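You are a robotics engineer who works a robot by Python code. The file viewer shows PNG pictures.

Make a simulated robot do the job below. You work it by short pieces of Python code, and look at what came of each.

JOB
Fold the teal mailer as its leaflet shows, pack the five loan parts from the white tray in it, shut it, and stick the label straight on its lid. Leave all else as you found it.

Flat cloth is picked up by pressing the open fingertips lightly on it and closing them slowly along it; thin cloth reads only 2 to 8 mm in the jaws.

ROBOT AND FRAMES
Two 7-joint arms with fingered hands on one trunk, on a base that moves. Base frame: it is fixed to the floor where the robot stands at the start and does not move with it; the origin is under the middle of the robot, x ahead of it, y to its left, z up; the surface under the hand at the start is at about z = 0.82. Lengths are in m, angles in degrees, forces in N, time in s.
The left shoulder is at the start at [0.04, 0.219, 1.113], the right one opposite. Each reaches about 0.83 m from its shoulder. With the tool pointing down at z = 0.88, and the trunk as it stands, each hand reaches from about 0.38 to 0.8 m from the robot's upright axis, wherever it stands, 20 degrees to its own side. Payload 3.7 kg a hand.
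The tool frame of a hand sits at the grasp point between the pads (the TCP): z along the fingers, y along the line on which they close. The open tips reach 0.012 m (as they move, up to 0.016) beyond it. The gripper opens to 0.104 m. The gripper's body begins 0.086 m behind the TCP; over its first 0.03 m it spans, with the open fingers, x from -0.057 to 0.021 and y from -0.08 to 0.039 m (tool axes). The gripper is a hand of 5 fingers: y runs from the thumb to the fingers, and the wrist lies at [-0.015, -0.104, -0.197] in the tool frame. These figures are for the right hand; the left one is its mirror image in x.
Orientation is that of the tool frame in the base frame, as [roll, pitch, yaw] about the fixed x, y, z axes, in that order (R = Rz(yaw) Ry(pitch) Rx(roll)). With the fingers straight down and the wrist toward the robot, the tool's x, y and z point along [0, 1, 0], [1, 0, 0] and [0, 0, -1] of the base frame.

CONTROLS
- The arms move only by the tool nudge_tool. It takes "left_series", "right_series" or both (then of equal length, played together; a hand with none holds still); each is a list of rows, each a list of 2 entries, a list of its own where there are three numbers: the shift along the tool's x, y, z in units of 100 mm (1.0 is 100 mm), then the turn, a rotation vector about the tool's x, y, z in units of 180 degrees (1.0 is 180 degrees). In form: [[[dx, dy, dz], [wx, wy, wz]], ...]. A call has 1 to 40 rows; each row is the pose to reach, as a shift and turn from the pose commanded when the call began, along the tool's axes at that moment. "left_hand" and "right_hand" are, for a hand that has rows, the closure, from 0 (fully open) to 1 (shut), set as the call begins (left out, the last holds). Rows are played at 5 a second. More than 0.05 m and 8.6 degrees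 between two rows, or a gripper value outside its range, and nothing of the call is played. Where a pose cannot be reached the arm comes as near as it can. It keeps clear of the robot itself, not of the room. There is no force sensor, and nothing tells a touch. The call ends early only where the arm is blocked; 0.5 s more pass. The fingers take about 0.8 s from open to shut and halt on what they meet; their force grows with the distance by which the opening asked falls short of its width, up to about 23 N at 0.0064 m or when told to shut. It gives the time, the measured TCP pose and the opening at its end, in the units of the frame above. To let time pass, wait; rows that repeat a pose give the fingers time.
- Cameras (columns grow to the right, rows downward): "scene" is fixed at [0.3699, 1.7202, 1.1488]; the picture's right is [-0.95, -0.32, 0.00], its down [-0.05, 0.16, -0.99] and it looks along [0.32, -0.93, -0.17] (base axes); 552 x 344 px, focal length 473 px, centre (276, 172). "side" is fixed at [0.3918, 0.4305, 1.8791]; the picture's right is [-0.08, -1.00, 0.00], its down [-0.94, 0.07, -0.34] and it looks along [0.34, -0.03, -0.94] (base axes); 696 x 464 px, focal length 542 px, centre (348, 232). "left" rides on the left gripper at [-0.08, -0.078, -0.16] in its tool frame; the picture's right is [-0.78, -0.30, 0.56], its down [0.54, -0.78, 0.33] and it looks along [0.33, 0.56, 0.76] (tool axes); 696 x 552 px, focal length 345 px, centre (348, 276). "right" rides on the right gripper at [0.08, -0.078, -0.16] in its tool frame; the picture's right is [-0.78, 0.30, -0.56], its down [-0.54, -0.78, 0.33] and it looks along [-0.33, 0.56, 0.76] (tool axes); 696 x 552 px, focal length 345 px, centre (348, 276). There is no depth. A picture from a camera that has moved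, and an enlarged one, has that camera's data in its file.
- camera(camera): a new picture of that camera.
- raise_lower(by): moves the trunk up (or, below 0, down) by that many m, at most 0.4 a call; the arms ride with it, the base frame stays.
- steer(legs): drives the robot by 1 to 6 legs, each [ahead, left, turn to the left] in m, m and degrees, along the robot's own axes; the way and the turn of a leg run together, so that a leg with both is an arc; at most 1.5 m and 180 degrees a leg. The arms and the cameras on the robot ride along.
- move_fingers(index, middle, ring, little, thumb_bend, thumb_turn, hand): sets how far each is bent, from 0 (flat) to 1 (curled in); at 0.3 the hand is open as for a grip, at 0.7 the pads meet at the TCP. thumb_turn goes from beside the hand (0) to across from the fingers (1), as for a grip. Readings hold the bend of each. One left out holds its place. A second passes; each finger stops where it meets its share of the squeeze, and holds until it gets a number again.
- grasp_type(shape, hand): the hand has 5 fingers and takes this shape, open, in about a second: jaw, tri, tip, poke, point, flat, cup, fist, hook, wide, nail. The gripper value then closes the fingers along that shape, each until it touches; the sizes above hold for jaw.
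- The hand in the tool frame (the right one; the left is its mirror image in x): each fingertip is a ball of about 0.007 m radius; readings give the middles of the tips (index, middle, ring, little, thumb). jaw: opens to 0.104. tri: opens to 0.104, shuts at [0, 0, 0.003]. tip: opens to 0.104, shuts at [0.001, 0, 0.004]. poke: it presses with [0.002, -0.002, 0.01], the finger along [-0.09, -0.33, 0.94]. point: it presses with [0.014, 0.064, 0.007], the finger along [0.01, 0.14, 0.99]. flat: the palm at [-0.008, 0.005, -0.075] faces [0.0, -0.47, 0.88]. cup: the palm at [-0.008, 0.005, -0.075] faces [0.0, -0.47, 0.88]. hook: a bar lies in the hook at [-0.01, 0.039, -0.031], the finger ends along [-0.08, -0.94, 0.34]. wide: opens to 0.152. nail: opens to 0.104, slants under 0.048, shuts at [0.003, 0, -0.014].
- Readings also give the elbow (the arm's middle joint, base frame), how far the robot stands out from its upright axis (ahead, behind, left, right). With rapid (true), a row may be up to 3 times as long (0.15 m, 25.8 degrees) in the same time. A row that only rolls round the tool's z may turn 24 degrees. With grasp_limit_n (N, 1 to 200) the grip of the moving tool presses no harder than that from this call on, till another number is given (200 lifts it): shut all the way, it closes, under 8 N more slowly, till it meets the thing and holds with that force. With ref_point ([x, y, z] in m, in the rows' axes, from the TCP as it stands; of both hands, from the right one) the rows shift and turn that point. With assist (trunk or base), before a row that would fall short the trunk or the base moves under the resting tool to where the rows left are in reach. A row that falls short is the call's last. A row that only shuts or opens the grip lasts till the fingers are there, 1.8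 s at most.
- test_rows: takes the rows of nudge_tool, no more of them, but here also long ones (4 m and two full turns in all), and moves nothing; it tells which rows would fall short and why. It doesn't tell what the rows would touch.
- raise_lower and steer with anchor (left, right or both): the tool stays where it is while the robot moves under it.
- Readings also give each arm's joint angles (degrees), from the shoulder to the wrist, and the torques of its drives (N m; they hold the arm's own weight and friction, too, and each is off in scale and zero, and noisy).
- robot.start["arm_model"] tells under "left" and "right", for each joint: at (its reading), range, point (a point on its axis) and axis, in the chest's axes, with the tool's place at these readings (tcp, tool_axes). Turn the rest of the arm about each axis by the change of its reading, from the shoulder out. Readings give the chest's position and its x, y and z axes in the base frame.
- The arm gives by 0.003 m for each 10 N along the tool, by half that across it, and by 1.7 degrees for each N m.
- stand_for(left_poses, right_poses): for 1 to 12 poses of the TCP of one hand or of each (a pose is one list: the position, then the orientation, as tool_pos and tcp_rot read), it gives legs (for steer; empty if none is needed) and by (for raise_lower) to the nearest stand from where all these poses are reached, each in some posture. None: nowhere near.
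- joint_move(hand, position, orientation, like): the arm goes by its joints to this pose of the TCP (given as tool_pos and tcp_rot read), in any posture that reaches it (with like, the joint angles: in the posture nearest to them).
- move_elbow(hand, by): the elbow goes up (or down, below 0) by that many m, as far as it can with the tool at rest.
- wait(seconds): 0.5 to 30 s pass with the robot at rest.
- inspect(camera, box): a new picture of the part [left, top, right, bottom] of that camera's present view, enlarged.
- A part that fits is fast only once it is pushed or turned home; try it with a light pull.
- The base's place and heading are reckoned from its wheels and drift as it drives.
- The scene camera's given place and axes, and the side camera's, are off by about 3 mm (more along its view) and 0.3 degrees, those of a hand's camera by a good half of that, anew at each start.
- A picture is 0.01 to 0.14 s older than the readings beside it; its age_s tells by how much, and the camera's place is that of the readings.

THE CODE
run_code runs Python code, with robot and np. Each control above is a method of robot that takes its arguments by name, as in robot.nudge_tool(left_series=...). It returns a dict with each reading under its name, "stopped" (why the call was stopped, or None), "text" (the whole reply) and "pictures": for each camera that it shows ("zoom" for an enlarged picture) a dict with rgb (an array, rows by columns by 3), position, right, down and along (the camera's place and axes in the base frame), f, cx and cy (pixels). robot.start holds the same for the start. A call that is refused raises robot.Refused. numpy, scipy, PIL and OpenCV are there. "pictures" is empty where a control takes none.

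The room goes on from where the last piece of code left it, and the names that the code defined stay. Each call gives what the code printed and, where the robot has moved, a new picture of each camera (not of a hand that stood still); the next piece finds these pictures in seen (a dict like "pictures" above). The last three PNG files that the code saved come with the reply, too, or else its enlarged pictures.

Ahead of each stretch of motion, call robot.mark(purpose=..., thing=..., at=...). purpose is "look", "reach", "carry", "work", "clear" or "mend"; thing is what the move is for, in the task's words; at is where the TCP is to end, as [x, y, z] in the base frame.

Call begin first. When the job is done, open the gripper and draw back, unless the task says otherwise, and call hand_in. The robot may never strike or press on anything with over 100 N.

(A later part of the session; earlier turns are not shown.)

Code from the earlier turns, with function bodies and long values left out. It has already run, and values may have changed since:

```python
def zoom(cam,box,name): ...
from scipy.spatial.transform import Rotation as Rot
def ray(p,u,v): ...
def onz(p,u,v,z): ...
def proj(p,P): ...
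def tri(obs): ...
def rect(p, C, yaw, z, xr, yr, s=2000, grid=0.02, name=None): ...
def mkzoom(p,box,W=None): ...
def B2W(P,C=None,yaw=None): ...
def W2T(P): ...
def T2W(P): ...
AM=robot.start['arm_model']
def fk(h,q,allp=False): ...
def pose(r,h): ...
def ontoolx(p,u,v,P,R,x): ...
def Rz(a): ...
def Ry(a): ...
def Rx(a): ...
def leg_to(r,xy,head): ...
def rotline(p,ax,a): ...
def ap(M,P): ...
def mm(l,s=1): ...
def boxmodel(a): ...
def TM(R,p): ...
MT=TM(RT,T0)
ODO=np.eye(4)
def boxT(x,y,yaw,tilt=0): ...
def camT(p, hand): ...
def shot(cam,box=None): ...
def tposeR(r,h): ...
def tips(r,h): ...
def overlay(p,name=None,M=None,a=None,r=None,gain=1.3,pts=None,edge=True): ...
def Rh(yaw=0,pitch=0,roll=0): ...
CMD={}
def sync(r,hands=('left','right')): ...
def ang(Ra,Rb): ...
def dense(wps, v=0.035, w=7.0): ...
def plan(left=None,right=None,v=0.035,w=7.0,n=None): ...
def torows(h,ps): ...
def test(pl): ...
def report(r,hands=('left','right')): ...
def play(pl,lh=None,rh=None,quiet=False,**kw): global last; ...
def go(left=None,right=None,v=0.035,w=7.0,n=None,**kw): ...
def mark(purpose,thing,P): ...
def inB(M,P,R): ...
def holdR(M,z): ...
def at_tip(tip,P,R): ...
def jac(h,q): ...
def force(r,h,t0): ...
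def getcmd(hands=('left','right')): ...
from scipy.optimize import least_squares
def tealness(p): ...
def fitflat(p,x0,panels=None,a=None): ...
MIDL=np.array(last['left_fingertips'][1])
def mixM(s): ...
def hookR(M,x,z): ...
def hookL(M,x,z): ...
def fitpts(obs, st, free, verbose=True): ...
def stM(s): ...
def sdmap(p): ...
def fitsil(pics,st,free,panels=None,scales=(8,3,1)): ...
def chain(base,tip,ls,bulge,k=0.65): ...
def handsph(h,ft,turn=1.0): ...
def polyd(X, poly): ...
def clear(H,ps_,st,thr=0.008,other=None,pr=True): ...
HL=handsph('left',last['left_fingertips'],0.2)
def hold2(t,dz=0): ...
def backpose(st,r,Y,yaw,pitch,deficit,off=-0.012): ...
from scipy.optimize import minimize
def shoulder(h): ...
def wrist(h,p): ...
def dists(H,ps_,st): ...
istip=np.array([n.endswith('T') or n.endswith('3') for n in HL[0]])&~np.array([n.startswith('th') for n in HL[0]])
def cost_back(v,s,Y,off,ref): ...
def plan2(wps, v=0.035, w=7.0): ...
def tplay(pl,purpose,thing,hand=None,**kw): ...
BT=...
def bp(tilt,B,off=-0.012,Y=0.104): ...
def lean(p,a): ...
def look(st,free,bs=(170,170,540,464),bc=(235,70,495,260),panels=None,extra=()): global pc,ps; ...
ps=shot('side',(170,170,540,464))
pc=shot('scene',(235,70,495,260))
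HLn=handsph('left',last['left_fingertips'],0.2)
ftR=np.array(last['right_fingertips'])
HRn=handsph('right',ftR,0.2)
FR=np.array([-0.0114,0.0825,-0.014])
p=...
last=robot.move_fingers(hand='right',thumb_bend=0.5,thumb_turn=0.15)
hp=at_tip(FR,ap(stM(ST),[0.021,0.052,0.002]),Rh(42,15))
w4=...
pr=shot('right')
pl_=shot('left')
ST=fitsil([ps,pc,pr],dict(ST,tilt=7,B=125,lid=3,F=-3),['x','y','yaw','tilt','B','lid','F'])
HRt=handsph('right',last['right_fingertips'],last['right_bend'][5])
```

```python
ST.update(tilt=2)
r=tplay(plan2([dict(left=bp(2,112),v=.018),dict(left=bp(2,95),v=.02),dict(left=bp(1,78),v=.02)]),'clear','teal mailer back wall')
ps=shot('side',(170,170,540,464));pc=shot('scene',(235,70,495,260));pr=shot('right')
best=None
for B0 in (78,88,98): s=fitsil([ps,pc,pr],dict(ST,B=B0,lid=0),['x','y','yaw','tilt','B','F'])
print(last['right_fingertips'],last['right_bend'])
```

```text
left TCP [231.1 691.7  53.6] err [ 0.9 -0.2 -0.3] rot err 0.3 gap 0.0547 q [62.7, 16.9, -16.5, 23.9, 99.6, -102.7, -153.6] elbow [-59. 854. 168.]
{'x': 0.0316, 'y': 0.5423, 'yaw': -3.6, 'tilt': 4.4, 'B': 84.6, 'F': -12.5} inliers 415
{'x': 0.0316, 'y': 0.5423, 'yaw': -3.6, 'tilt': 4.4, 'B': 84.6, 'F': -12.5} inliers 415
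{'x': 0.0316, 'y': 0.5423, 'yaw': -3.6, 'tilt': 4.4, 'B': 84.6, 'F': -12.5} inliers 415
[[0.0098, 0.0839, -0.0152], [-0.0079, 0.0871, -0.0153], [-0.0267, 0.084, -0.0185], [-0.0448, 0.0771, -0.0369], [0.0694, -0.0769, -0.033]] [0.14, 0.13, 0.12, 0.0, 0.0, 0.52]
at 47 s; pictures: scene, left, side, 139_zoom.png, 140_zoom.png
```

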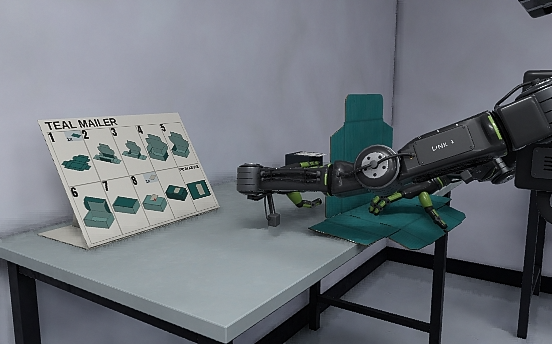

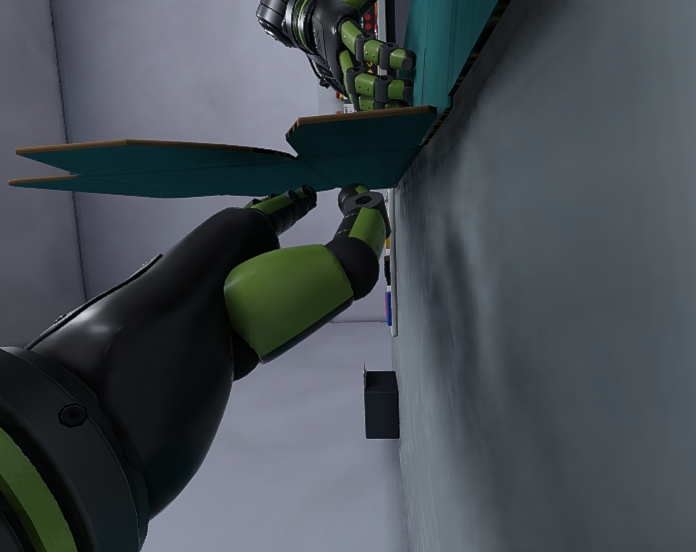

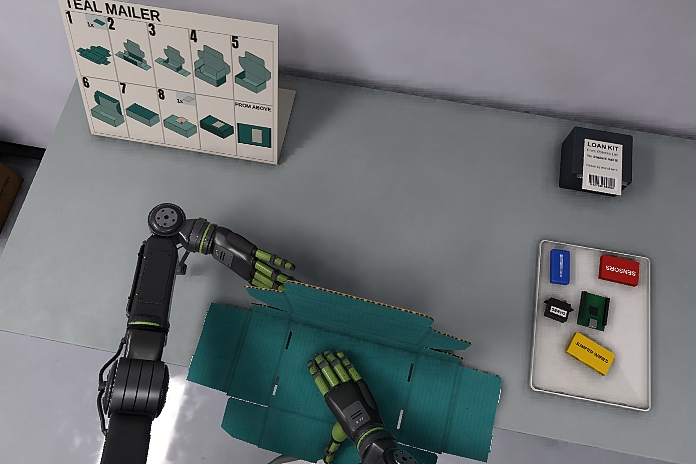

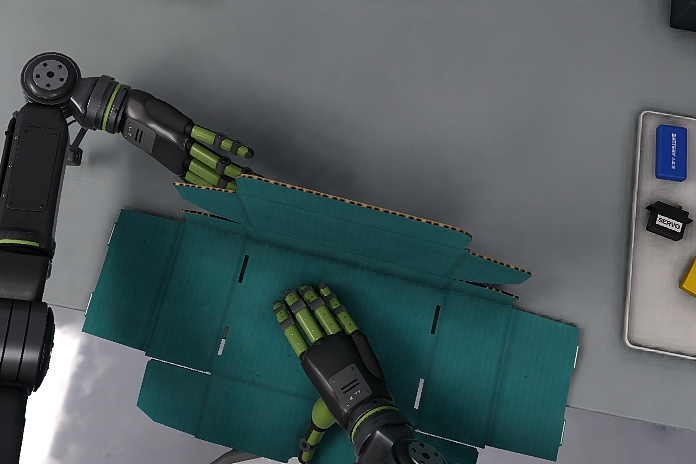

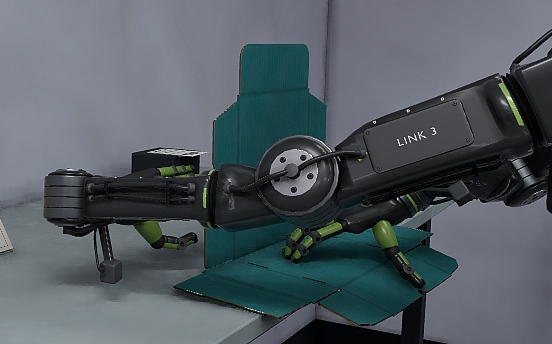

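```python
ST=dict(s);ST.update(lid=0)
SF=dict(ST,tilt=0,F=0)
WIDE=[[0.006,0.0824,-0.014],[-0.0114,0.0815,-0.0136],[-0.0282,0.0825,-0.0145],[-0.0448,0.0727,-0.0327],[0.0004,-0.0828,-0.0141]]
HRw=handsph('right',WIDE)
def holdW(st,x,y,yaw,press,lean_=0): 
    return lean(inB(stM(st),np.array([x,y,-0.0138+0.007-press]),Rh(yaw)),lean_)
HRp=holdW(SF,0.004,-0.022,88,0.006)
print(clear(HRw,HRp,dict(SF,F=136),0.02))
def frontpose(st,r,Y,yaw,pitch,deficit,off=-0.012):
    A=stM(st)@boxmodel(st)['front'][0]
    return at_tip(MIDL,ap(A,[-0.0815-r,Y,off]),A[:3,:3]@Ry(-deficit)@Rh(yaw,pitch))
def gcost(H,p,s,needs,other=None,tipneed={},default=0.008,tips_=None):
    D=dists(H,p,s);c=0;tp=istip if tips_ is None else tips_
    for k,d in D.items():
        need=needs.get(k,default);nd=np.where(tp,tipneed.get(k,need),need)
        c+=(np.maximum(nd-d,0)*1e3).max()**2
    if other is not None:
        (N2,C2,R2),p2=other;W=H[1]@p[1].T+p[0];W2=C2@p2[1].T+p2[0]
        c+=(max(0.02-(np.linalg.norm(W[:,None]-W2[None],axis=-1)-H[2][:,None]-R2[None]).min(),0)*1e3)**2
    return c
FT={}
for F in(0,20,45,70,95,118,138):
    s=dict(SF,F=F);ref=np.array([-78+F*0.03,52,5+F*0.25])
    fn=lambda v:gcost(HL,frontpose(s,0.066,0.08,*v),s,{'table':0.016,'front':0.003,'eFL':0.009,'iL':0.014,'SL':0.014},(HRw,HRp),{'front':0.0005})+0.01*((v-ref)**2).sum()
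    o=minimize(fn,ref,method='Powell',options=dict(xtol=.2,ftol=.01));p=frontpose(s,0.066,0.08,*o.x);FT[F]=o.x
    print(F,o.x.round(0),round(o.fun,1),wrist('left',p).round(3),clear(HL,p,s,0.015,(HRw,HRp)))
```

```text
[('floor', 'thT', -6.7), ('front', 'th0', 11.3), ('SR', 'thT', 13.3), ('table', 'thT', -3.7)]
0 [-78.  55.   5.] 0.1 [-0.14   0.896 -0.083] [('front', 'midT', 1.8), ('eFL', 'mid2', 9.0)]
20 [-77.  54.  10.] 0.0 [-0.159  0.898 -0.04 ] [('front', 'midT', 1.8), ('eFL', 'mid2', 9.0)]
45 [-76.  54.  15.] 0.1 [-0.166  0.897  0.014] [('front', 'ringT', 0.5), ('eFL', 'ring2', 9.0)]
70 [-74.  55.  16.] 0.5 [-0.157  0.893  0.073] [('front', 'ringT', 0.3), ('eFL', 'ring2', 9.5)]
95 [-72.  56.  17.] 1.6 [-0.124  0.886  0.13 ] [('front', 'ringT', 0.2), ('eFL', 'ring2', 10.3)]
118 [-70.  58.  19.] 3.1 [-0.077  0.879  0.161] [('front', 'ringT', 0.1), ('eFL', 'ring2', 11.3)]
138 [-69.  59.  20.] 4.7 [-0.024  0.872  0.175] [('front', 'ringT', -0.1), ('eFL', 'litT', 11.2)]
at 47 s; pictures: none, as the robot has not moved
```

```python
def checkplan(pl,H,st,thr=0.008,hand='left',other=None,skip=()):
    out=[]
    for i,p in enumerate(pl[hand]):
        oh=None
        if other is not None:
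            o='right' if hand=='left' else 'left';oh=(other,pl[o][i] if o in pl else CMD[o])
        c=[x for x in clear(H,p,st,thr,oh) if x[0] not in skip]
        if c: out.append((i,c))
    for o in out: print(hand,o)
    print(hand,'rows',len(pl[hand]));return out
def fp(F,off=-0.012,Y=0.08,r=0.066,st=None):
    v=[np.interp(F,list(FT),[FT[k][i] for k in FT]) for i in range(3)]
    return frontpose(dict(st or SF,F=F),r,Y,*v,off)
M0=stM(SF)
def Lb(x,y,z,yaw,pitch,roll=0,M=None):
    M=M0 if M is None else M
    return at_tip(MIDL,ap(M,np.array([x,y,z])/1e3),M[:3,:3]@Ry(-roll)@Rh(yaw,pitch))
getcmd()
tipR=CMD['right'][0]+CMD['right'][1]@FR
w=[dict(left=Lb(112,175,110,-92,46,42),right=at_tip(FR,tipR+[0,0,0.001],Rh(42,2))),
   dict(left=Lb(85,245,110,-85,44,20),right=at_tip(FR,tipR+[0,0,0.012],Rh(48,-3))),
   dict(left=Lb(-60,255,95,-78,44,5),right=holdW(SF,0.002,-0.02,75,-0.015)),
   dict(left=Lb(-195,225,35,-76,50,0),right=holdW(SF,0.004,-0.022,88,-0.010)),
   dict(left=Lb(-185,190,-32,-77,54,-2),right=holdW(SF,0.004,-0.022,88,0.004)),
   dict(left=fp(0,-0.034,0.11))]
pl=plan2(w,v=0.04,w=8)
checkplan(pl,HL,SF,0.01,'left',HRw);checkplan(pl,HRw,SF,0.006,'right',skip=('floor','table'));test(pl);
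```

```text
left aim-record [0.3 0.  0. ] 0.08 deg res 0.0010
right aim-record [-0.3  0.3 -0.3] 0.05 deg res 0.0009
left (0, [('dL', 'idxT', 8.6)])
left (1, [('table', 'cam', 9.9)])
left (2, [('table', 'cam', 9.4)])
left rows 20
right (0, [('front', 'th1', -5.7)])
right (1, [('front', 'th2', -8.0)])
right (2, [('front', 'thT', -7.9)])
right (3, [('front', 'thT', 1.8)])
right rows 20
right hand would fall short: row 12, 13, 14, 15, 16, 17, 18, 19, 20 (row 12: joint 7 at its end (1 is at the shoulder); short by 0.002 m and 5.0 degrees; another posture of the arm reaches the last pose; with assist the robot looks for a place from which the rows are in reach)
left fingertips at the last pose, as now bent (base frame): [[0.355, 0.595, 0.778], [0.375, 0.584, 0.789], [0.398, 0.59, 0.787], [0.422, 0.609, 0.774], [0.328, 0.649, 0.744]]
right fingertips at the last pose, as now bent (base frame): [[0.496, 0.492, 0.827], [0.514, 0.489, 0.827], [0.53, 0.48, 0.83], [0.545, 0.467, 0.849], [0.383, 0.363, 0.845]]
at 47 s; pictures: scene, side
```

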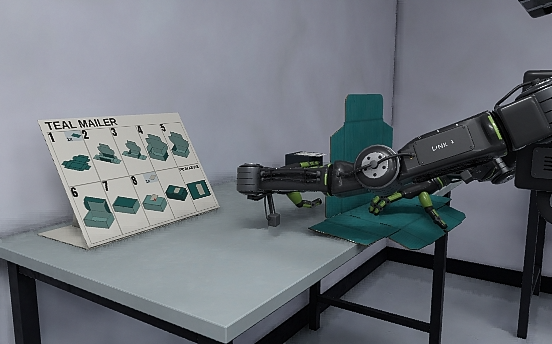

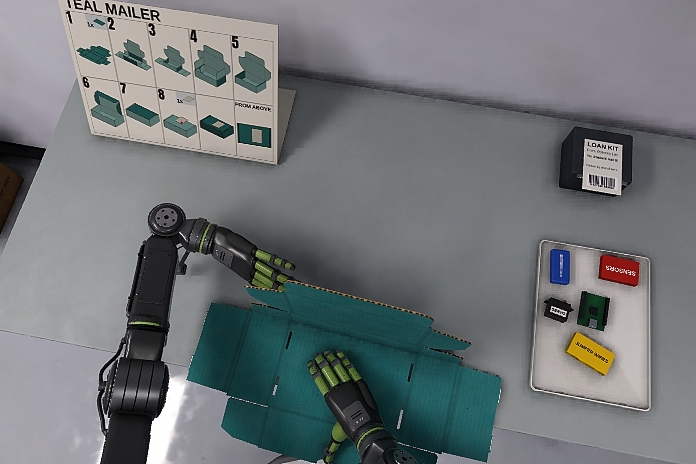

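```python
def chestT():
    return np.linalg.inv(ODO@MT)@TM(np.array(last['chest axes']).T,np.array(last['chest position']))
def fkT(h,q,C=None):
    C=chestT() if C is None else C
    P,R,pts=fk(h,q,True);return ap(C,P),C[:3,:3]@R,ap(C,np.array(pts))
def ik(h,p,q0,ez=None,lim=False,C=None):
    C=chestT() if C is None else C;q0=np.array(q0,float)
    def f(q):
        P,R,pts=fkT(h,q,C);o=list((P-p[0])*1e3)+list(Rot.from_matrix(R.T@p[1]).as_rotvec()*200)
        return o+([ (pts[3][2]-ez)*100] if ez is not None else [0])+list((q-q0)*0.002)
    rg=np.array(AM[h]['range'])
    s=least_squares(f,np.clip(q0,rg[:,0]+.1,rg[:,1]-.1) if lim else q0,bounds=(rg[:,0],rg[:,1]) if lim else (-np.inf,np.inf));return s.x,np.linalg.norm(s.fun[:6]),fkT(h,s.x,C)[2][3]
for yaw in(70,78,88):
    for ez in(0.1,0.17,0.24,0.3,0.36):
        q,e,el=ik('right',holdW(SF,0.008,-0.022,yaw,0.004),[70,38,-90,124,-130,55,-155],ez);print(yaw,ez,q.round(0),round(e,1),el.round(2))
for yaw,x0,le in((70,0.012,0),(74,0.010,0),(74,0.014,0),(70,0.016,0)):
    print(yaw,x0,clear(HRw,holdW(SF,x0,-0.022,yaw,0.004,le),dict(SF,F=136),0.02))
```

```text
70 0.1 [  45.   30.  -54.  111. -121.   73. -185.] 0.0 [-0.14  0.18  0.1 ]
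70 0.17 [  62.   37.  -75.  111. -114.   58. -176.] 0.0 [-0.11  0.15  0.17]
70 0.24 [  79.   38.  -97.  111. -110.   44. -169.] 0.0 [-0.09  0.15  0.24]
70 0.3 [  94.   35. -114.  111. -107.   32. -162.] 0.0 [-0.07  0.16  0.3 ]
70 0.36 [ 106.   28. -131.  111. -107.   19. -153.] 0.0 [-0.06  0.19  0.36]
78 0.1 [  45.   29.  -53.  108. -115.   74. -195.] 0.0 [-0.13  0.18  0.1 ]
78 0.17 [  62.   36.  -74.  108. -107.   59. -189.] 0.0 [-0.11  0.15  0.17]
78 0.24 [  79.   38.  -96.  108. -100.   44. -184.] 0.0 [-0.09  0.15  0.24]
78 0.3 [  94.   34. -114.  108.  -93.   31. -182.] 0.0 [-0.07  0.16  0.3 ]
78 0.36 [ 106.   27. -131.  108.  -83.   17. -183.] 0.0 [-0.06  0.19  0.36]
88 0.1 [  46.   28.  -51.  104. -109.   77. -208.] 0.0 [-0.13  0.19  0.1 ]
88 0.17 [  62.   35.  -73.  104.  -98.   61. -203.] 0.0 [-0.1   0.16  0.17]
88 0.24 [  79.   36.  -95.  104.  -88.   46. -202.] 0.0 [-0.08  0.15  0.24]
88 0.3 [  93.   33. -114.  104.  -77.   33. -205.] 0.0 [-0.07  0.17  0.3 ]
88 0.36 [ 106.   26. -132.  104.  -55.   20. -218.] 0.0 [-0.06  0.2   0.36]
70 0.012 [('floor', 'thT', -4.7), ('front', 'th0', 0.7), ('back', 'litT', -3.8), ('lid', 'lit1', 16.3), ('SR', 'thT', 18.5), ('table', 'thT', -1.7)]
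74 0.01 [('floor', 'thT', -4.7), ('front', 'th0', 2.7), ('back', 'litT', 2.1), ('lid', 'lit1', 18.7), ('SR', 'thT', 16.7), ('table', 'thT', -1.7)]
74 0.014 [('floor', 'thT', -4.7), ('front', 'th0', 6.5), ('back', 'litT', -1.9), ('lid', 'lit1', 14.9), ('SR', 'thT', 16.7), ('table', 'thT', -1.7)]
70 0.016 [('floor', 'thT', -4.7), ('front', 'th0', 4.4), ('back', 'litT', -7.0), ('lid', 'lit1', 12.7), ('SR', 'thT', 18.5), ('table', 'thT', -1.7)]
at 47 s; pictures: none, as the robot has not moved
```

```python
CT=chestT()
def simjoint(h,q0,q1,H,st,n=25):
    P0=fkT(h,q0,CT)[0];P1=fkT(h,q1,CT)[0];best=(9,None);dev=0;low=9;body=9
    for u in np.linspace(0,1,n):
        P,R,pts=fkT(h,q0+(q1-q0)*u,CT);D=dists(H,(P,R),st)
        for k,d in D.items():
            if d.min()<best[0]: best=(d.min(),k,H[0][d.argmin()],round(u,2))
        e=P1-P0;t=np.clip((P-P0)@e/(e@e+1e-9),0,1);dev=max(dev,np.linalg.norm(P-P0-t*e));low=min(low,P[2])
        W=H[1]@R.T+P;body=min(body,(W[:,0]-H[2]).min())
    return best,round(dev,3),round(low-min(P0[2],P1[2]),3),round(body,2)
qc=np.array(last['right_joint angles'])
for S_,E_ in [((-0.02,0.42,0.10),(-0.02,0.40,0.12)),((-0.04,0.36,0.14),(-0.04,0.36,0.14)),((-0.06,0.30,0.16),(-0.05,0.33,0.16)),((-0.08,0.25,0.2),(-0.08,0.3,0.2)),((-0.02,0.42,0.2),(-0.02,0.42,0.22))]:
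  for ez in(0.08,0.18):
    q0,e0,_=ik('right',(np.array(S_),Rh(45,0)),qc,ez,C=CT);q1,e1,_=ik('right',(np.array(E_),Rh(80,0)),[60,36,-75,104,85,-55,-15],ez,C=CT)
    print(S_,E_,ez,q0.round(0),q1.round(0),simjoint('right',q0,q1,HRw,SF))
```

```text
(-0.02, 0.42, 0.1) (-0.02, 0.4, 0.12) 0.08 [  35.   33.  -22.  138. -122.  104. -165.] [  38.   28.  -12.  124.   81. -113.  -20.] ((np.float64(-0.008666666666666666), 'tuck', 'idx2', np.float64(0.79)), np.float64(0.387), np.float64(0.0), np.float64(-0.17))
(-0.02, 0.42, 0.1) (-0.02, 0.4, 0.12) 0.18 [  53.   53.  -46.  138. -113.   81. -153.] [ 53.  52. -38. 124.  94. -84. -18.] ((np.float64(-0.007), 'tuck', 'idx3', np.float64(0.71)), np.float64(0.33), np.float64(0.0), np.float64(-0.17))
(-0.04, 0.36, 0.14) (-0.04, 0.36, 0.14) 0.08 [  34.   33.   -2.  140. -109.  116. -169.] [  37.   28.   -1.  126.   87. -120.  -19.] ((np.float64(-0.007), 'tuck', 'mid3', np.float64(0.83)), np.float64(0.414), np.float64(0.0), np.float64(-0.2))
(-0.04, 0.36, 0.14) (-0.04, 0.36, 0.14) 0.18 [  42.   60.  -22.  140. -100.   87. -162.] [ 46.  57. -26. 126. 100. -89. -21.] ((np.float64(-0.007), 'tuck', 'midT', np.float64(0.79)), np.float64(0.355), np.float64(0.0), np.float64(-0.19))
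(-0.06, 0.3, 0.16) (-0.05, 0.33, 0.16) 0.08 [  32.   34.   15.  138.  -99.  125. -175.] [  39.   24.    8.  126.   90. -132.  -18.] ((np.float64(0.02351954342045822), 'tuck', 'ringT', np.float64(0.88)), np.float64(0.425), np.float64(-0.0), np.float64(-0.22))
(-0.06, 0.3, 0.16) (-0.05, 0.33, 0.16) 0.18 [  23.   66.    5.  138.  -88.   90. -173.] [ 42.  59. -16. 126. 105. -94. -23.] ((np.float64(0.025605459075939488), 'dR', 'ringT', np.float64(0.88)), np.float64(0.366), np.float64(0.0), np.float64(-0.2))
(-0.08, 0.25, 0.2) (-0.08, 0.3, 0.2) 0.08 [  43.   29.   27.  134.  -91.  143. -174.] [  47.   20.   18.  127.  104. -144.   -4.] ((np.float64(0.08212790436998904), 'tuck', 'ringT', np.float64(0.88)), np.float64(0.433), np.float64(-0.0), np.float64(-0.28))
(-0.08, 0.25, 0.2) (-0.08, 0.3, 0.2) 0.18 [  18.   66.   25.  134.  -78.  100. -179.] [  41.   59.   -2.  127.  113. -104.  -20.] ((np.float64(0.07528038686909425), 'tuck', 'idxT', np.float64(0.83)), np.float64(0.386), np.float64(-0.0), np.float64(-0.22))
(-0.02, 0.42, 0.2) (-0.02, 0.42, 0.22) 0.08 [  50.   -2.   -2.  133. -133.  145. -176.] [  55.    2.    1.  119.   76. -142.   -9.] ((np.float64(0.033609932648361075), 'tuck', 'ringT', np.float64(0.92)), np.float64(0.43), np.float64(0.0), np.float64(-0.21))
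(-0.02, 0.42, 0.2) (-0.02, 0.42, 0.22) 0.18 [  60.   37.  -27.  133. -102.  106. -151.] [  62.   33.  -23.  119.   96. -107.   -5.] ((np.float64(0.030287293767812258), 'tuck', 'ringT', np.float64(0.88)), np.float64(0.382), np.float64(0.0), np.float64(-0.21))
at 47 s; pictures: none, as the robot has not moved
```

```python
rng=np.random.default_rng(0)
qh,e,el=ik('right',holdW(SF,0.004,-0.022,88,-0.03),[60,36,-75,104,85,-55,-20],0.17,C=CT);print('hold',qh.round(0),e)
Pc=fkT('right',qc,CT)[0];Ph=fkT('right',qh,CT)[0]
def quick(q0,q1):
    # clearance to a simple hull of the box (lid plane, floor), torso, and deviation
    P0=fkT('right',q0,CT)[0];P1=fkT('right',q1,CT)[0];m=9;dev=0;body=9
    for u in np.linspace(0,1,13):
        P,R,pts=fkT('right',q0+(q1-q0)*u,CT);W=HRw[1]@R.T+P
        dl=np.linalg.norm(np.maximum(np.stack([0.11-W[:,0],np.abs(W[:,1]-0.545)-0.2,W[:,2]-0.32],1),0),axis=1)-HRw[2]
        m=min(m,dl.min(),(W[:,2]-HRw[2]).min()-0.005)
        body=min(body,(np.linalg.norm(np.maximum(np.stack([W[:,0]+0.24,np.abs(W[:,1]-0.548)-0.17],1),0),axis=1)-HRw[2]).min())
        e=P1-P0;t=np.clip((P-P0)@e/(e@e+1e-9),0,1);dev=max(dev,np.linalg.norm(P-P0-t*e))
    return m,body,dev,P0,P1
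def obj(x):
    q0=np.r_[x[:4],x[4],x[5],x[6]];q1=np.r_[x[7:11],x[11],x[12],x[13]]
    m,body,dev,P0,P1=quick(q0,q1)
    return (max(.05-m,0)*300)**2+(max(.045-body,0)*300)**2+(max(dev-.16,0)*300)**2+(((q0-qc)/30)**2).sum()+(((q1-qh)/30)**2).sum()+max(18-x[5],0)**2+max(x[12]+18,0)**2+max(-155-x[4],0)**2
x0=np.r_[45,45,-65,128,-150,22,-136,55,42,-72,120,70,-25,-10]
o=minimize(obj,x0,method='Powell',options=dict(maxfev=2500,xtol=.5,ftol=.01));qS=o.x[:7];qE=o.x[7:]
print(o.fun,qS.round(0),qE.round(0),quick(qS,qE));print(simjoint('right',qS,qE,HRw,SF));print(simjoint('right',qE,qh,HRw,SF))
print(fkT('right',qS,CT)[2][[3,5]],fkT('right',qE,CT)[2][[3,5]])
```

```text
hold [ 62.  34. -67. 107.  82. -67. -21.] 2.5499706388814522e-05
43.29732473828595 [  33.   42.  -71.  130.   32.   56. -135.] [ 63.  27. -67. 117.  83. -67.  -0.] (np.float64(0.05025219188599781), np.float64(0.04457017513744949), np.float64(0.12569728964270616), array([-0.1129,  0.4934,  0.3192]), array([-0.0595,  0.5968,  0.075 ]))
((np.float64(0.051639267156753856), 'front', 'cam', np.float64(0.38)), np.float64(0.126), np.float64(0.0), np.float64(-0.2))
((np.float64(0.0269780312635858), 'back', 'litT', np.float64(1.0)), np.float64(0.005), np.float64(0.0), np.float64(-0.14))
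[[-0.2032  0.1302  0.0856]
 [-0.1232  0.4114  0.1113]] [[-0.0807  0.1982  0.1667]
 [-0.0216  0.4713  0.2563]]
at 47 s; pictures: none, as the robot has not moved
```

```python
def obj2(x): return obj(x)+max(x[4]+130,0)**2+max(60-x[11],0)**2
best=None
for x0 in (np.r_[45,45,-65,128,-150,22,-136,55,42,-72,120,70,-25,-10],np.r_[40,42,-70,132,-150,25,-136,50,40,-70,128,80,-30,-15]):
    o=minimize(obj2,x0,method='Nelder-Mead',options=dict(maxfev=1800,xatol=.5,fatol=.05,initial_simplex=np.vstack([x0,x0+np.eye(14)*6])))
    print(o.fun,o.x.round(0),quick(o.x[:7],o.x[7:]))
    if best is None or o.fun<best.fun: best=o
qS=best.x[:7];qE=best.x[7:]
print(simjoint('right',qS,qE,HRw,SF));print(simjoint('right',qE,qh,HRw,SF))
print(fkT('right',qS,CT)[2][[3,5]],fkT('right',qE,CT)[2][[3,5]])
```

```text
3.4746589629107225 [  48.   46.  -67.  137. -155.   40. -146.   66.   33.  -77.  128.   72.  -26.  -21.] (np.float64(0.04978764305365167), np.float64(0.045328240623179174), np.float64(0.15997992105238842), array([-0.0017,  0.5628,  0.0988]), array([-0.0748,  0.6621,  0.1457]))
2.729927932037728 [  42.   30.  -63.  129. -147.   43. -137.   74.   29.  -73.  126.   78.  -33.  -21.] (np.float64(0.04994572171399238), np.float64(0.044858745302107574), np.float64(0.15995581823894894), array([-0.0318,  0.649 ,  0.0965]), array([-0.0651,  0.6694,  0.1898]))
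((np.float64(0.05274138764895612), 'front', 'thT', np.float64(0.0)), np.float64(0.16), np.float64(0.0), np.float64(-0.2))
((np.float64(0.0269780312635858), 'back', 'litT', np.float64(1.0)), np.float64(0.025), np.float64(0.0), np.float64(-0.18))
[[-0.1464  0.1847  0.0867]
 [-0.0904  0.454   0.1892]] [[-0.0668  0.1879  0.2184]
 [-0.0659  0.4714  0.294 ]]
at 47 s; pictures: none, as the robot has not moved
```

```python
PS,RS,_=fkT('right',qS,CT)
w=[dict(left=Lb(112,170,112,-92,46,40),right=at_tip(FR,tipR+[0,0,0.001],Rh(42,2)),w=5),
   dict(left=Lb(100,225,115,-87,44,24),right=at_tip(FR,tipR+[-0.002,0.005,0.03],Rh(44,-1))),
   dict(left=Lb(70,265,115,-82,44,12),right=(PS,RS))]
pl=plan2(w,v=0.04,w=8)
checkplan(pl,HL,SF,0.01,'left',HRw);checkplan(pl,HRw,SF,0.006,'right',skip=('floor','table'))
r=tplay(pl,'clear','teal mailer',hand='right',rh=0.0)
print(r['right_fingertips'],r['right_shape'])
ST=look(dict(SF),['x','y','yaw','B','F','lid'])
CT=chestT();q0=np.array(r['right_joint angles']);print(quick(q0,qE),simjoint('right',q0,qE,HRw,ST))
```

```text
left (1, [('dL', 'idxT', 9.3)])
left (2, [('dL', 'idxT', 8.1)])
left rows 12
right (0, [('front', 'th1', -9.3)])
right (1, [('front', 'th1', -7.9)])
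right (2, [('front', 'th2', -5.5)])
right (3, [('front', 'thT', -5.5)])
right (4, [('front', 'thT', 0.9)])
right rows 12
left TCP [121.1 863.5  29.1] err [-0.4  0.2  0.5] rot err 0.2 gap 0.0549 q [38.4, 37.9, -4.3, 47.8, 114.4, -105.0, -103.0] elbow [-165.  960.  109.]
right TCP [-31.3 648.8  96.2] err [ 0.5 -0.2 -0.3] rot err 0.3 gap 0.1515 q [39.4, 28.9, -60.1, 129.1, -144.9, 44.8, -140.9] elbow [-157.  191.   77.]
[[0.0057, 0.0825, -0.0143], [-0.0107, 0.084, -0.0127], [-0.0277, 0.0828, -0.0169], [-0.0458, 0.0772, -0.0387], [0.0003, -0.0845, -0.0153]] wide
{'x': 0.0457, 'y': 0.5382, 'yaw': 3.0, 'B': 81.8, 'F': 87.0, 'lid': -0.5} inliers 308
(np.float64(0.05171361990547666), np.float64(0.0432052689090608), np.float64(0.16479243122591988), array([-0.0316,  0.6462,  0.0985]), array([-0.0659,  0.6698,  0.1916])) ((np.float64(0.030002755439251537), 'front', 'thT', np.float64(0.0)), np.float64(0.165), np.float64(0.0), np.float64(-0.2))
at 50 s; pictures: scene, right, left, side, a.png, b.png
```

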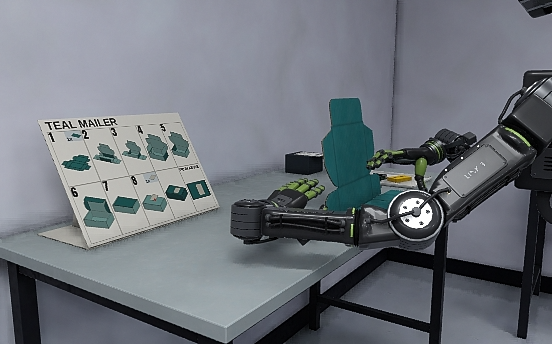

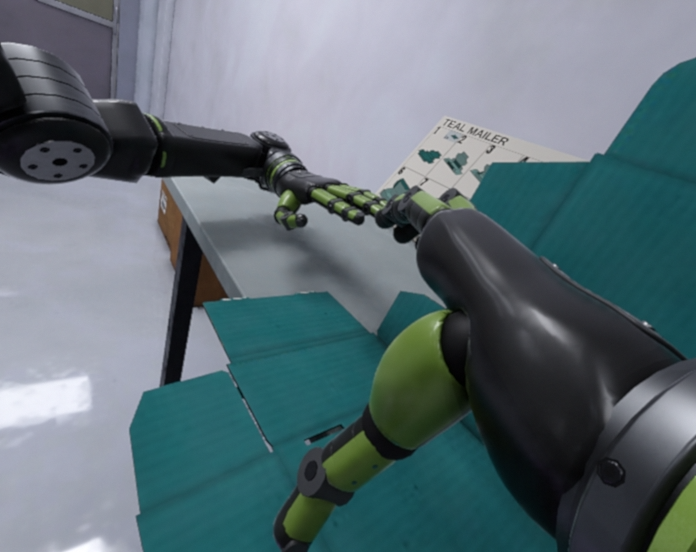

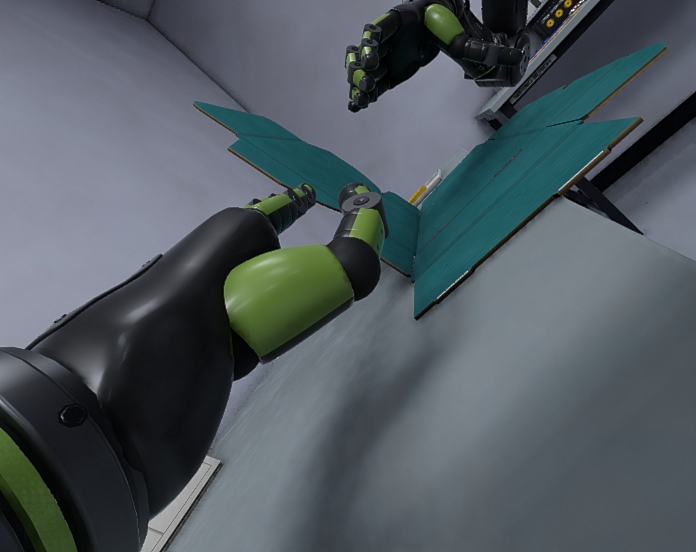

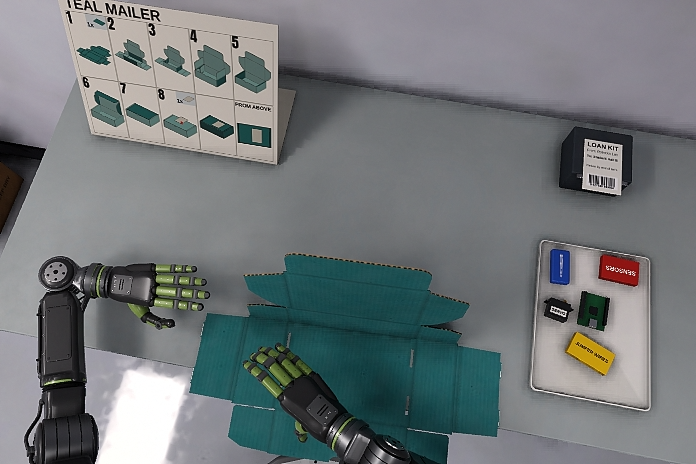

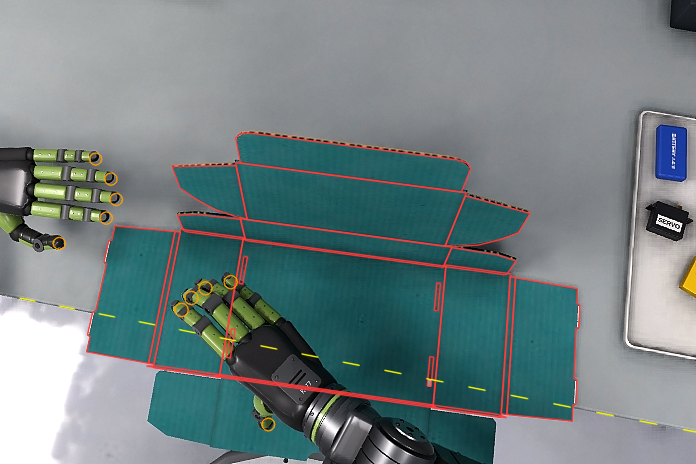

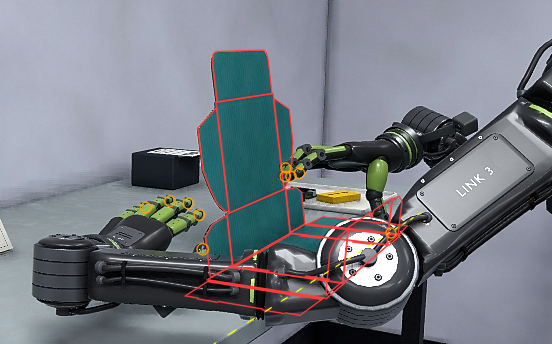

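```python
ST=fitsil([ps,pc],dict(ST,F=0),['x','y','yaw','B','lid']);SF=dict(ST);M0=stM(SF)
def jmove(h,p,like):
    global last
    M=ODO@MT;P=ap(M,p[0]);R=M[:3,:3]@p[1]
    last=robot.joint_move(hand=h,position=P.tolist(),orientation=Rot.from_matrix(R).as_euler('xyz',degrees=True).tolist(),like=[float(v) for v in like])
    CMD[h]=p[:2];print(last['stopped'],last['clock']);getcmd([h]);report(last,[h])
PE,RE,_=fkT('right',qE,CT)
mark('reach','teal mailer',holdW(SF,0.004,-0.022,88,0.005)[0])
jmove('right',(PE,RE),qE)
```

```text
{'x': 0.046, 'y': 0.5382, 'yaw': 3.0, 'B': 82.1, 'lid': -0.8} inliers 307
None 55.7
right aim-record [ 0.   0.1 -0.2] 0.06 deg res 0.0013
right TCP [-65.9 670.8 190.2] err [ 0.   0.9 -1.3] rot err 0.4 gap 0.1515 q [73.1, 29.4, -71.9, 127.0, 78.1, -34.4, -21.4] elbow [-70. 188. 215.]
at 56 s; pictures: scene, right, side
```

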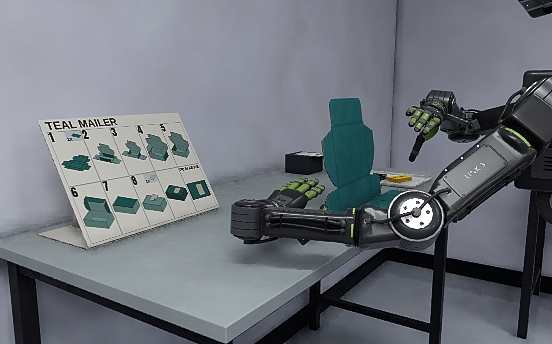

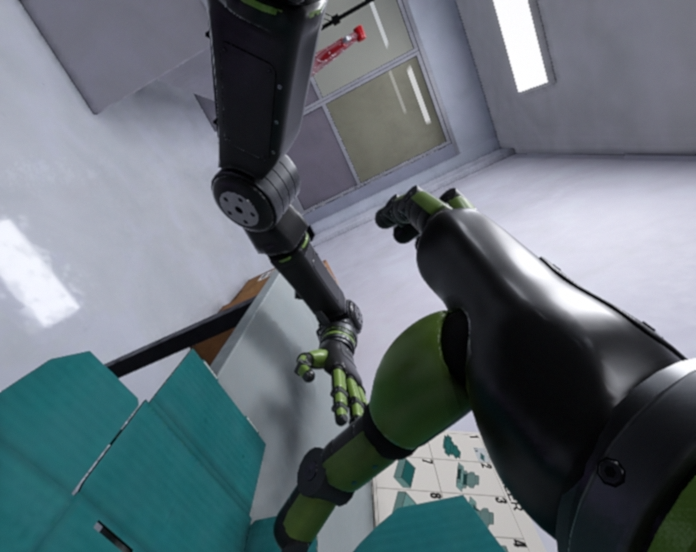

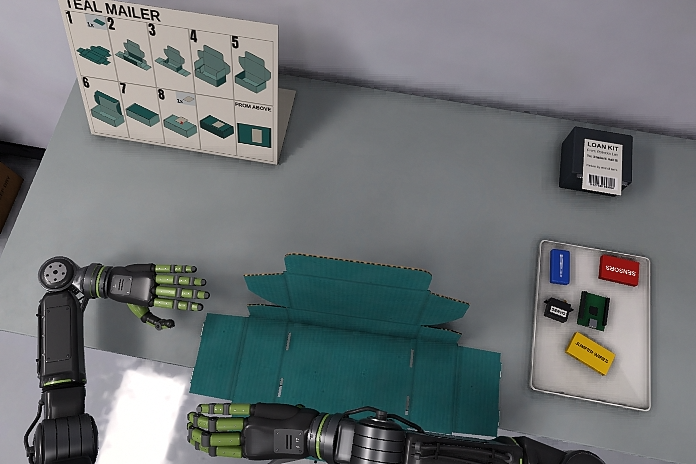

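```python
HX=0.005
w=[dict(left=Lb(-60,262,98,-78,44,5),right=holdW(SF,-0.03,0.02,88,-0.075)),
   dict(left=Lb(-195,225,35,-76,50,0),right=holdW(SF,HX,-0.02,88,-0.02)),
   dict(left=Lb(-185,190,-32,-77,54,-2),right=holdW(SF,HX,-0.022,88,0.002)),
   dict(left=fp(0,-0.032,0.10),right=holdW(SF,HX,-0.022,88,0.006))]
w[0]['right']=(w[0]['right'][0],M0[:3,:3]@Rh(88,14))
pl=plan2(w,v=0.04,w=8)
a=checkplan(pl,HL,SF,0.01,'left',HRw);b=checkplan(pl,HRw,SF,0.006,'right',skip=('floor','table'))
if not a and not b:
    r=tplay(pl,'reach','teal mailer front wall')
    print(ap(np.linalg.inv(M0),tips(r,'right')),ap(np.linalg.inv(M0),tips(r,'left')))
    pr=shot('right');overlay(pr,'a.png',M0,SF,last,gain=1.5)
```

```text
left rows 15
right rows 15
left TCP [-119.2  674.1 -126.6] err [0.7 2.1 1.4] rot err 0.2 gap 0.055 q [-22.1, 12.4, 10.4, 93.4, 110.3, -85.1, -111.5] elbow [-437.  840.   -3.]
right TCP [ 51.4 517.1  -3.9] err [-0.7  0.6  5.9] rot err 0.9 gap 0.1516 q [70.9, 35.1, -83.0, 97.8, 95.2, -55.8, -36.5] elbow [-90. 161. 207.]
[[ 0.0014  0.0611  0.0085]
 [ 0.018   0.0622  0.0086]
 [ 0.0347  0.0602  0.0113]
 [ 0.0525  0.0537  0.0331]
 [ 0.0017 -0.1063  0.0079]] [[-0.1687  0.1071 -0.0416]
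 [-0.1457  0.1014 -0.0312]
 [-0.126   0.1153 -0.0326]
 [-0.109   0.1412 -0.0461]
 [-0.2112  0.1488 -0.0763]]
at 60 s; pictures: scene, right, left, side, a.png
```

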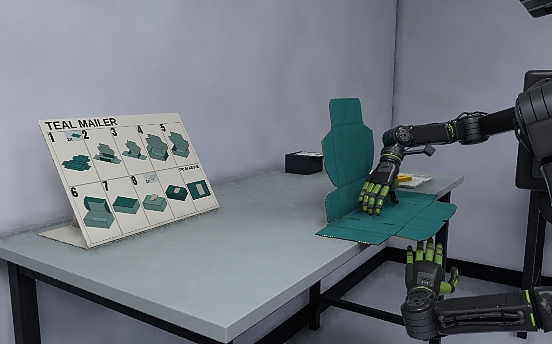

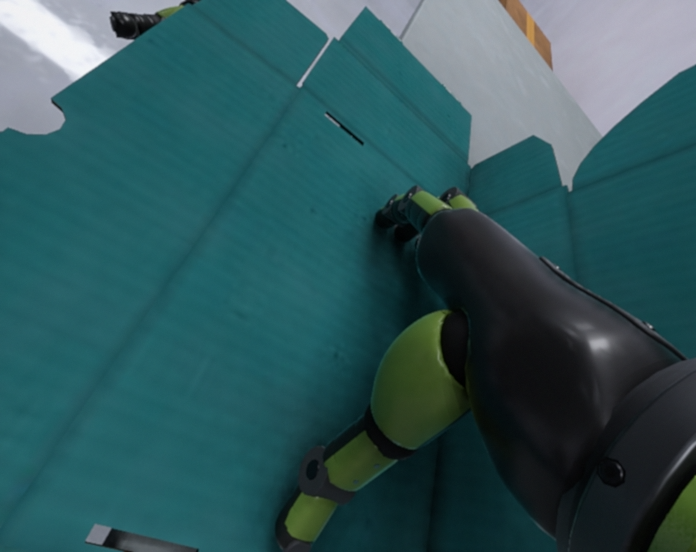

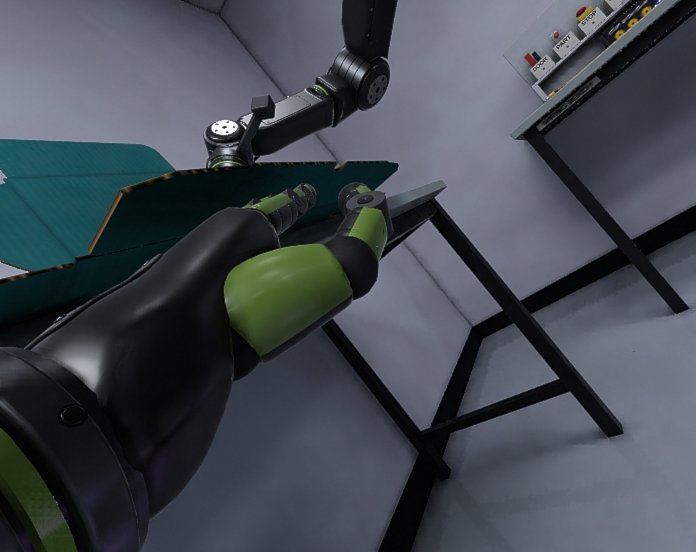

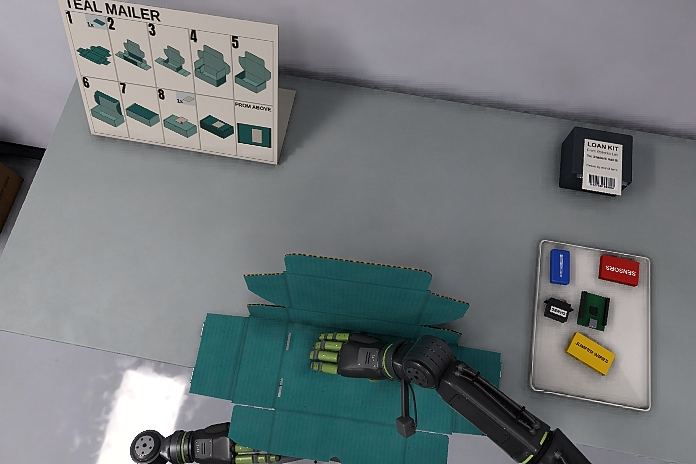

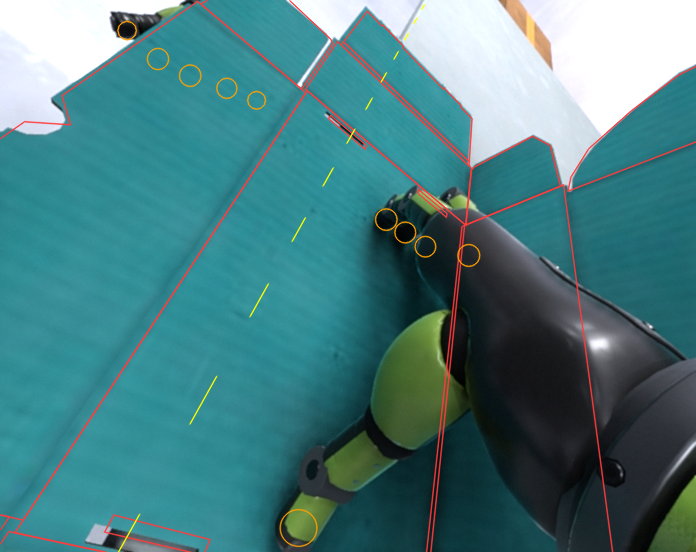

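```python
w=[dict(left=fp(0,-0.014),v=.02)]+[dict(left=fp(F),v=.016,w=7.5) for F in(12,25,45,70,95,118,138)]
r=tplay(plan2(w),'work','teal mailer front wall')
print(r['left_fingertips'],r['left_bend']);report(r,['right'])
pr=shot('right');pl_=shot('left')
ST=look(dict(SF,F=130),['x','y','yaw','B','F'],extra=[pr,pl_])
overlay(pl_,'c.png',stM(ST),ST,last,gain=1.5);
```

```text
left TCP [-80.7 644.5 124.5] err [-3.1  0.9  3.4] rot err 0.8 gap 0.055 q [8.0, 46.3, -10.2, 123.2, 109.2, -72.2, 61.3] elbow [-291.  996.   74.]
[[-0.0111, 0.093, -0.0219], [0.0084, 0.1015, -0.015], [0.0319, 0.0971, -0.0234], [0.0539, 0.0732, -0.0332], [-0.0465, 0.0387, -0.0453]] [0.01, 0.03, 0.01, 0.03, 1.0, 0.21]
right TCP [ 52.2 518.7  -3.5] err [0.1 2.2 6.3] rot err 0.9 gap 0.1515 q [71.0, 35.0, -83.0, 97.9, 94.9, -55.7, -35.9] elbow [-90. 161. 207.]
{'x': 0.053, 'y': 0.5406, 'yaw': 0.2, 'B': 81.7, 'F': 120.3} inliers 445
at 64 s; pictures: scene, left, side, a.png, b.png, c.png
```

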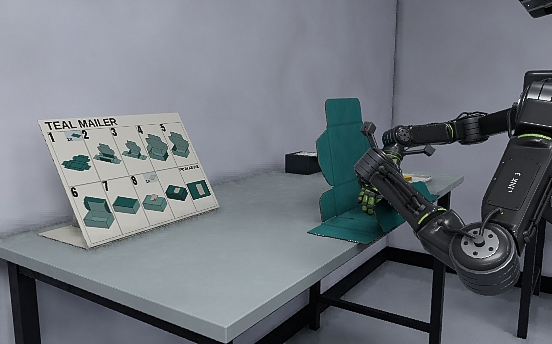

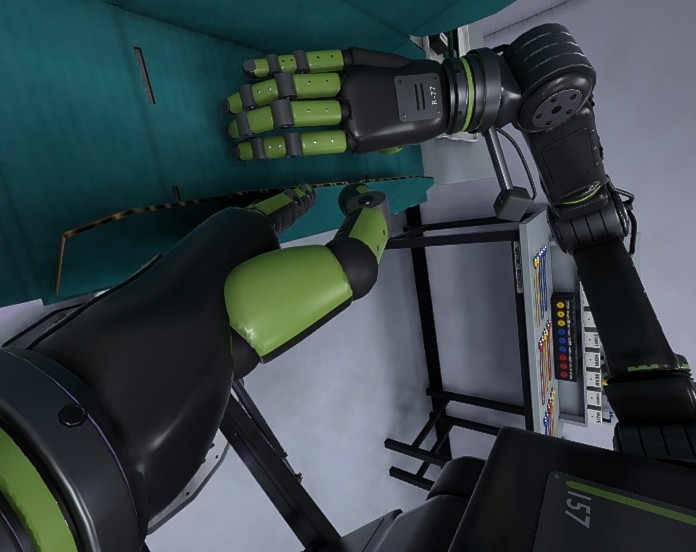

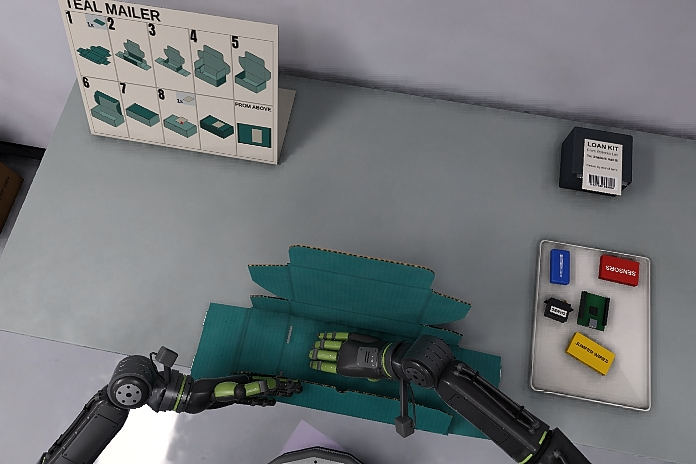

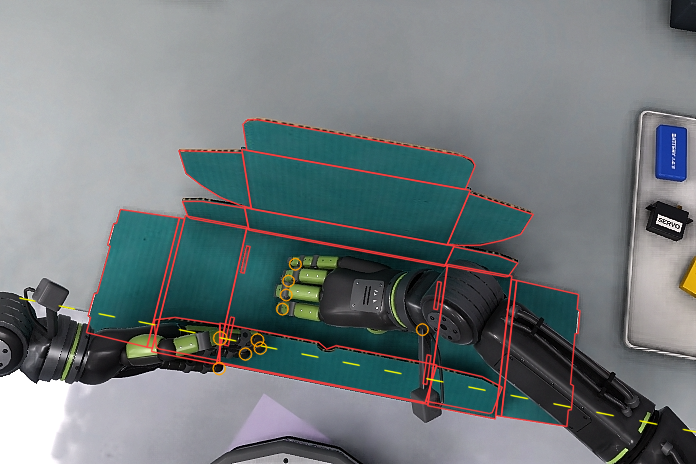

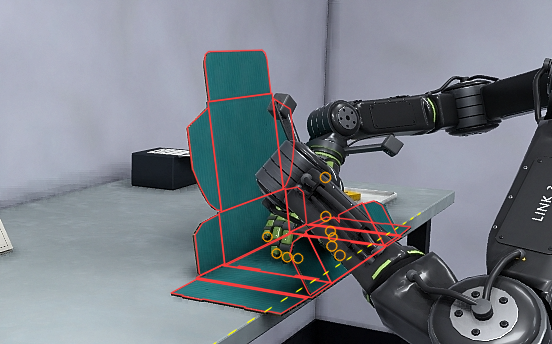

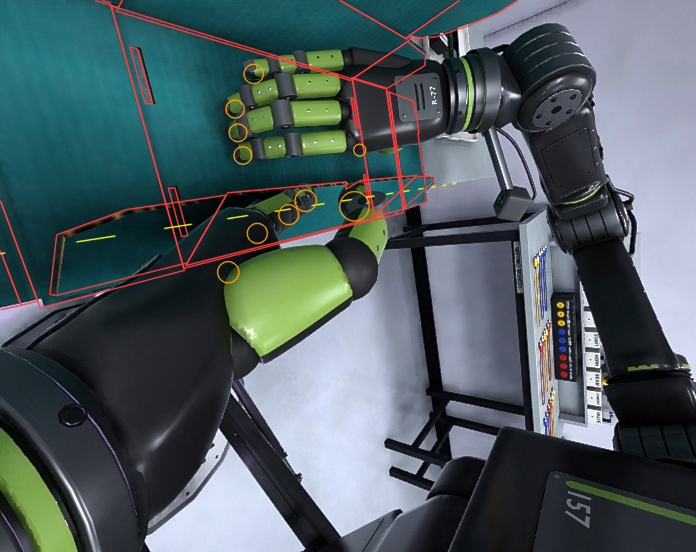

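```python
SF=dict(ST,F=0);M0=stM(SF)
hp=lean(CMD['right'],-6)
print(clear(HRw,hp,dict(ST,F=141),0.02))
print(ap(np.linalg.inv(M0@boxmodel(ST)['front'][0]),tips(last,'left')), ap(np.linalg.inv(M0@boxmodel(ST)['front'][0]),CMD['left'][0]+CMD['left'][1]@MIDL))
w=[dict(left=fp(139),right=hp,v=.01),dict(left=fp(148),v=.008)]
print(clear(HL,w[-1]['left'],dict(ST,F=140),0.01,(HRw,hp)))
r=tplay(plan2(w),'work','teal mailer front wall')
pl_=shot('left')
ST=look(dict(ST,F=138),['x','y','yaw','B','F'],extra=[pl_])
```

```text
[('floor', 'midT', -7.0), ('front', 'idx1', 6.2), ('lid', 'wrist', 19.9), ('dR', 'wrist', 18.8), ('SR', 'thT', 11.2), ('table', 'ringT', -5.0)]
[[-0.1665  0.0762 -0.0165]
 [-0.1449  0.0732 -0.0116]
 [-0.126   0.0901 -0.0107]
 [-0.1116  0.1166 -0.0263]
 [-0.2143  0.1083 -0.0544]] [-0.1421  0.0756 -0.0009]
[('front', 'midT', -7.0), ('eFL', 'ring2', 4.5)]
left TCP [-47.2 650.5 128.3] err [-3.3 -1.5  2.7] rot err 0.8 gap 0.055 q [18.1, 44.1, -15.9, 111.9, 114.4, -79.6, 65.9] elbow [-248.  986.   80.]
right TCP [ 51.6 518.5  -4.5] err [1.  2.  5.1] rot err 1.4 gap 0.1515 q [70.6, 33.2, -81.6, 92.8, 101.1, -59.8, -38.6] elbow [-84. 168. 205.]
{'x': 0.055, 'y': 0.5411, 'yaw': -0.6, 'B': 81.4, 'F': 134.0} inliers 398
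at 66 s; pictures: scene, right, left, side, a.png, b.png
```

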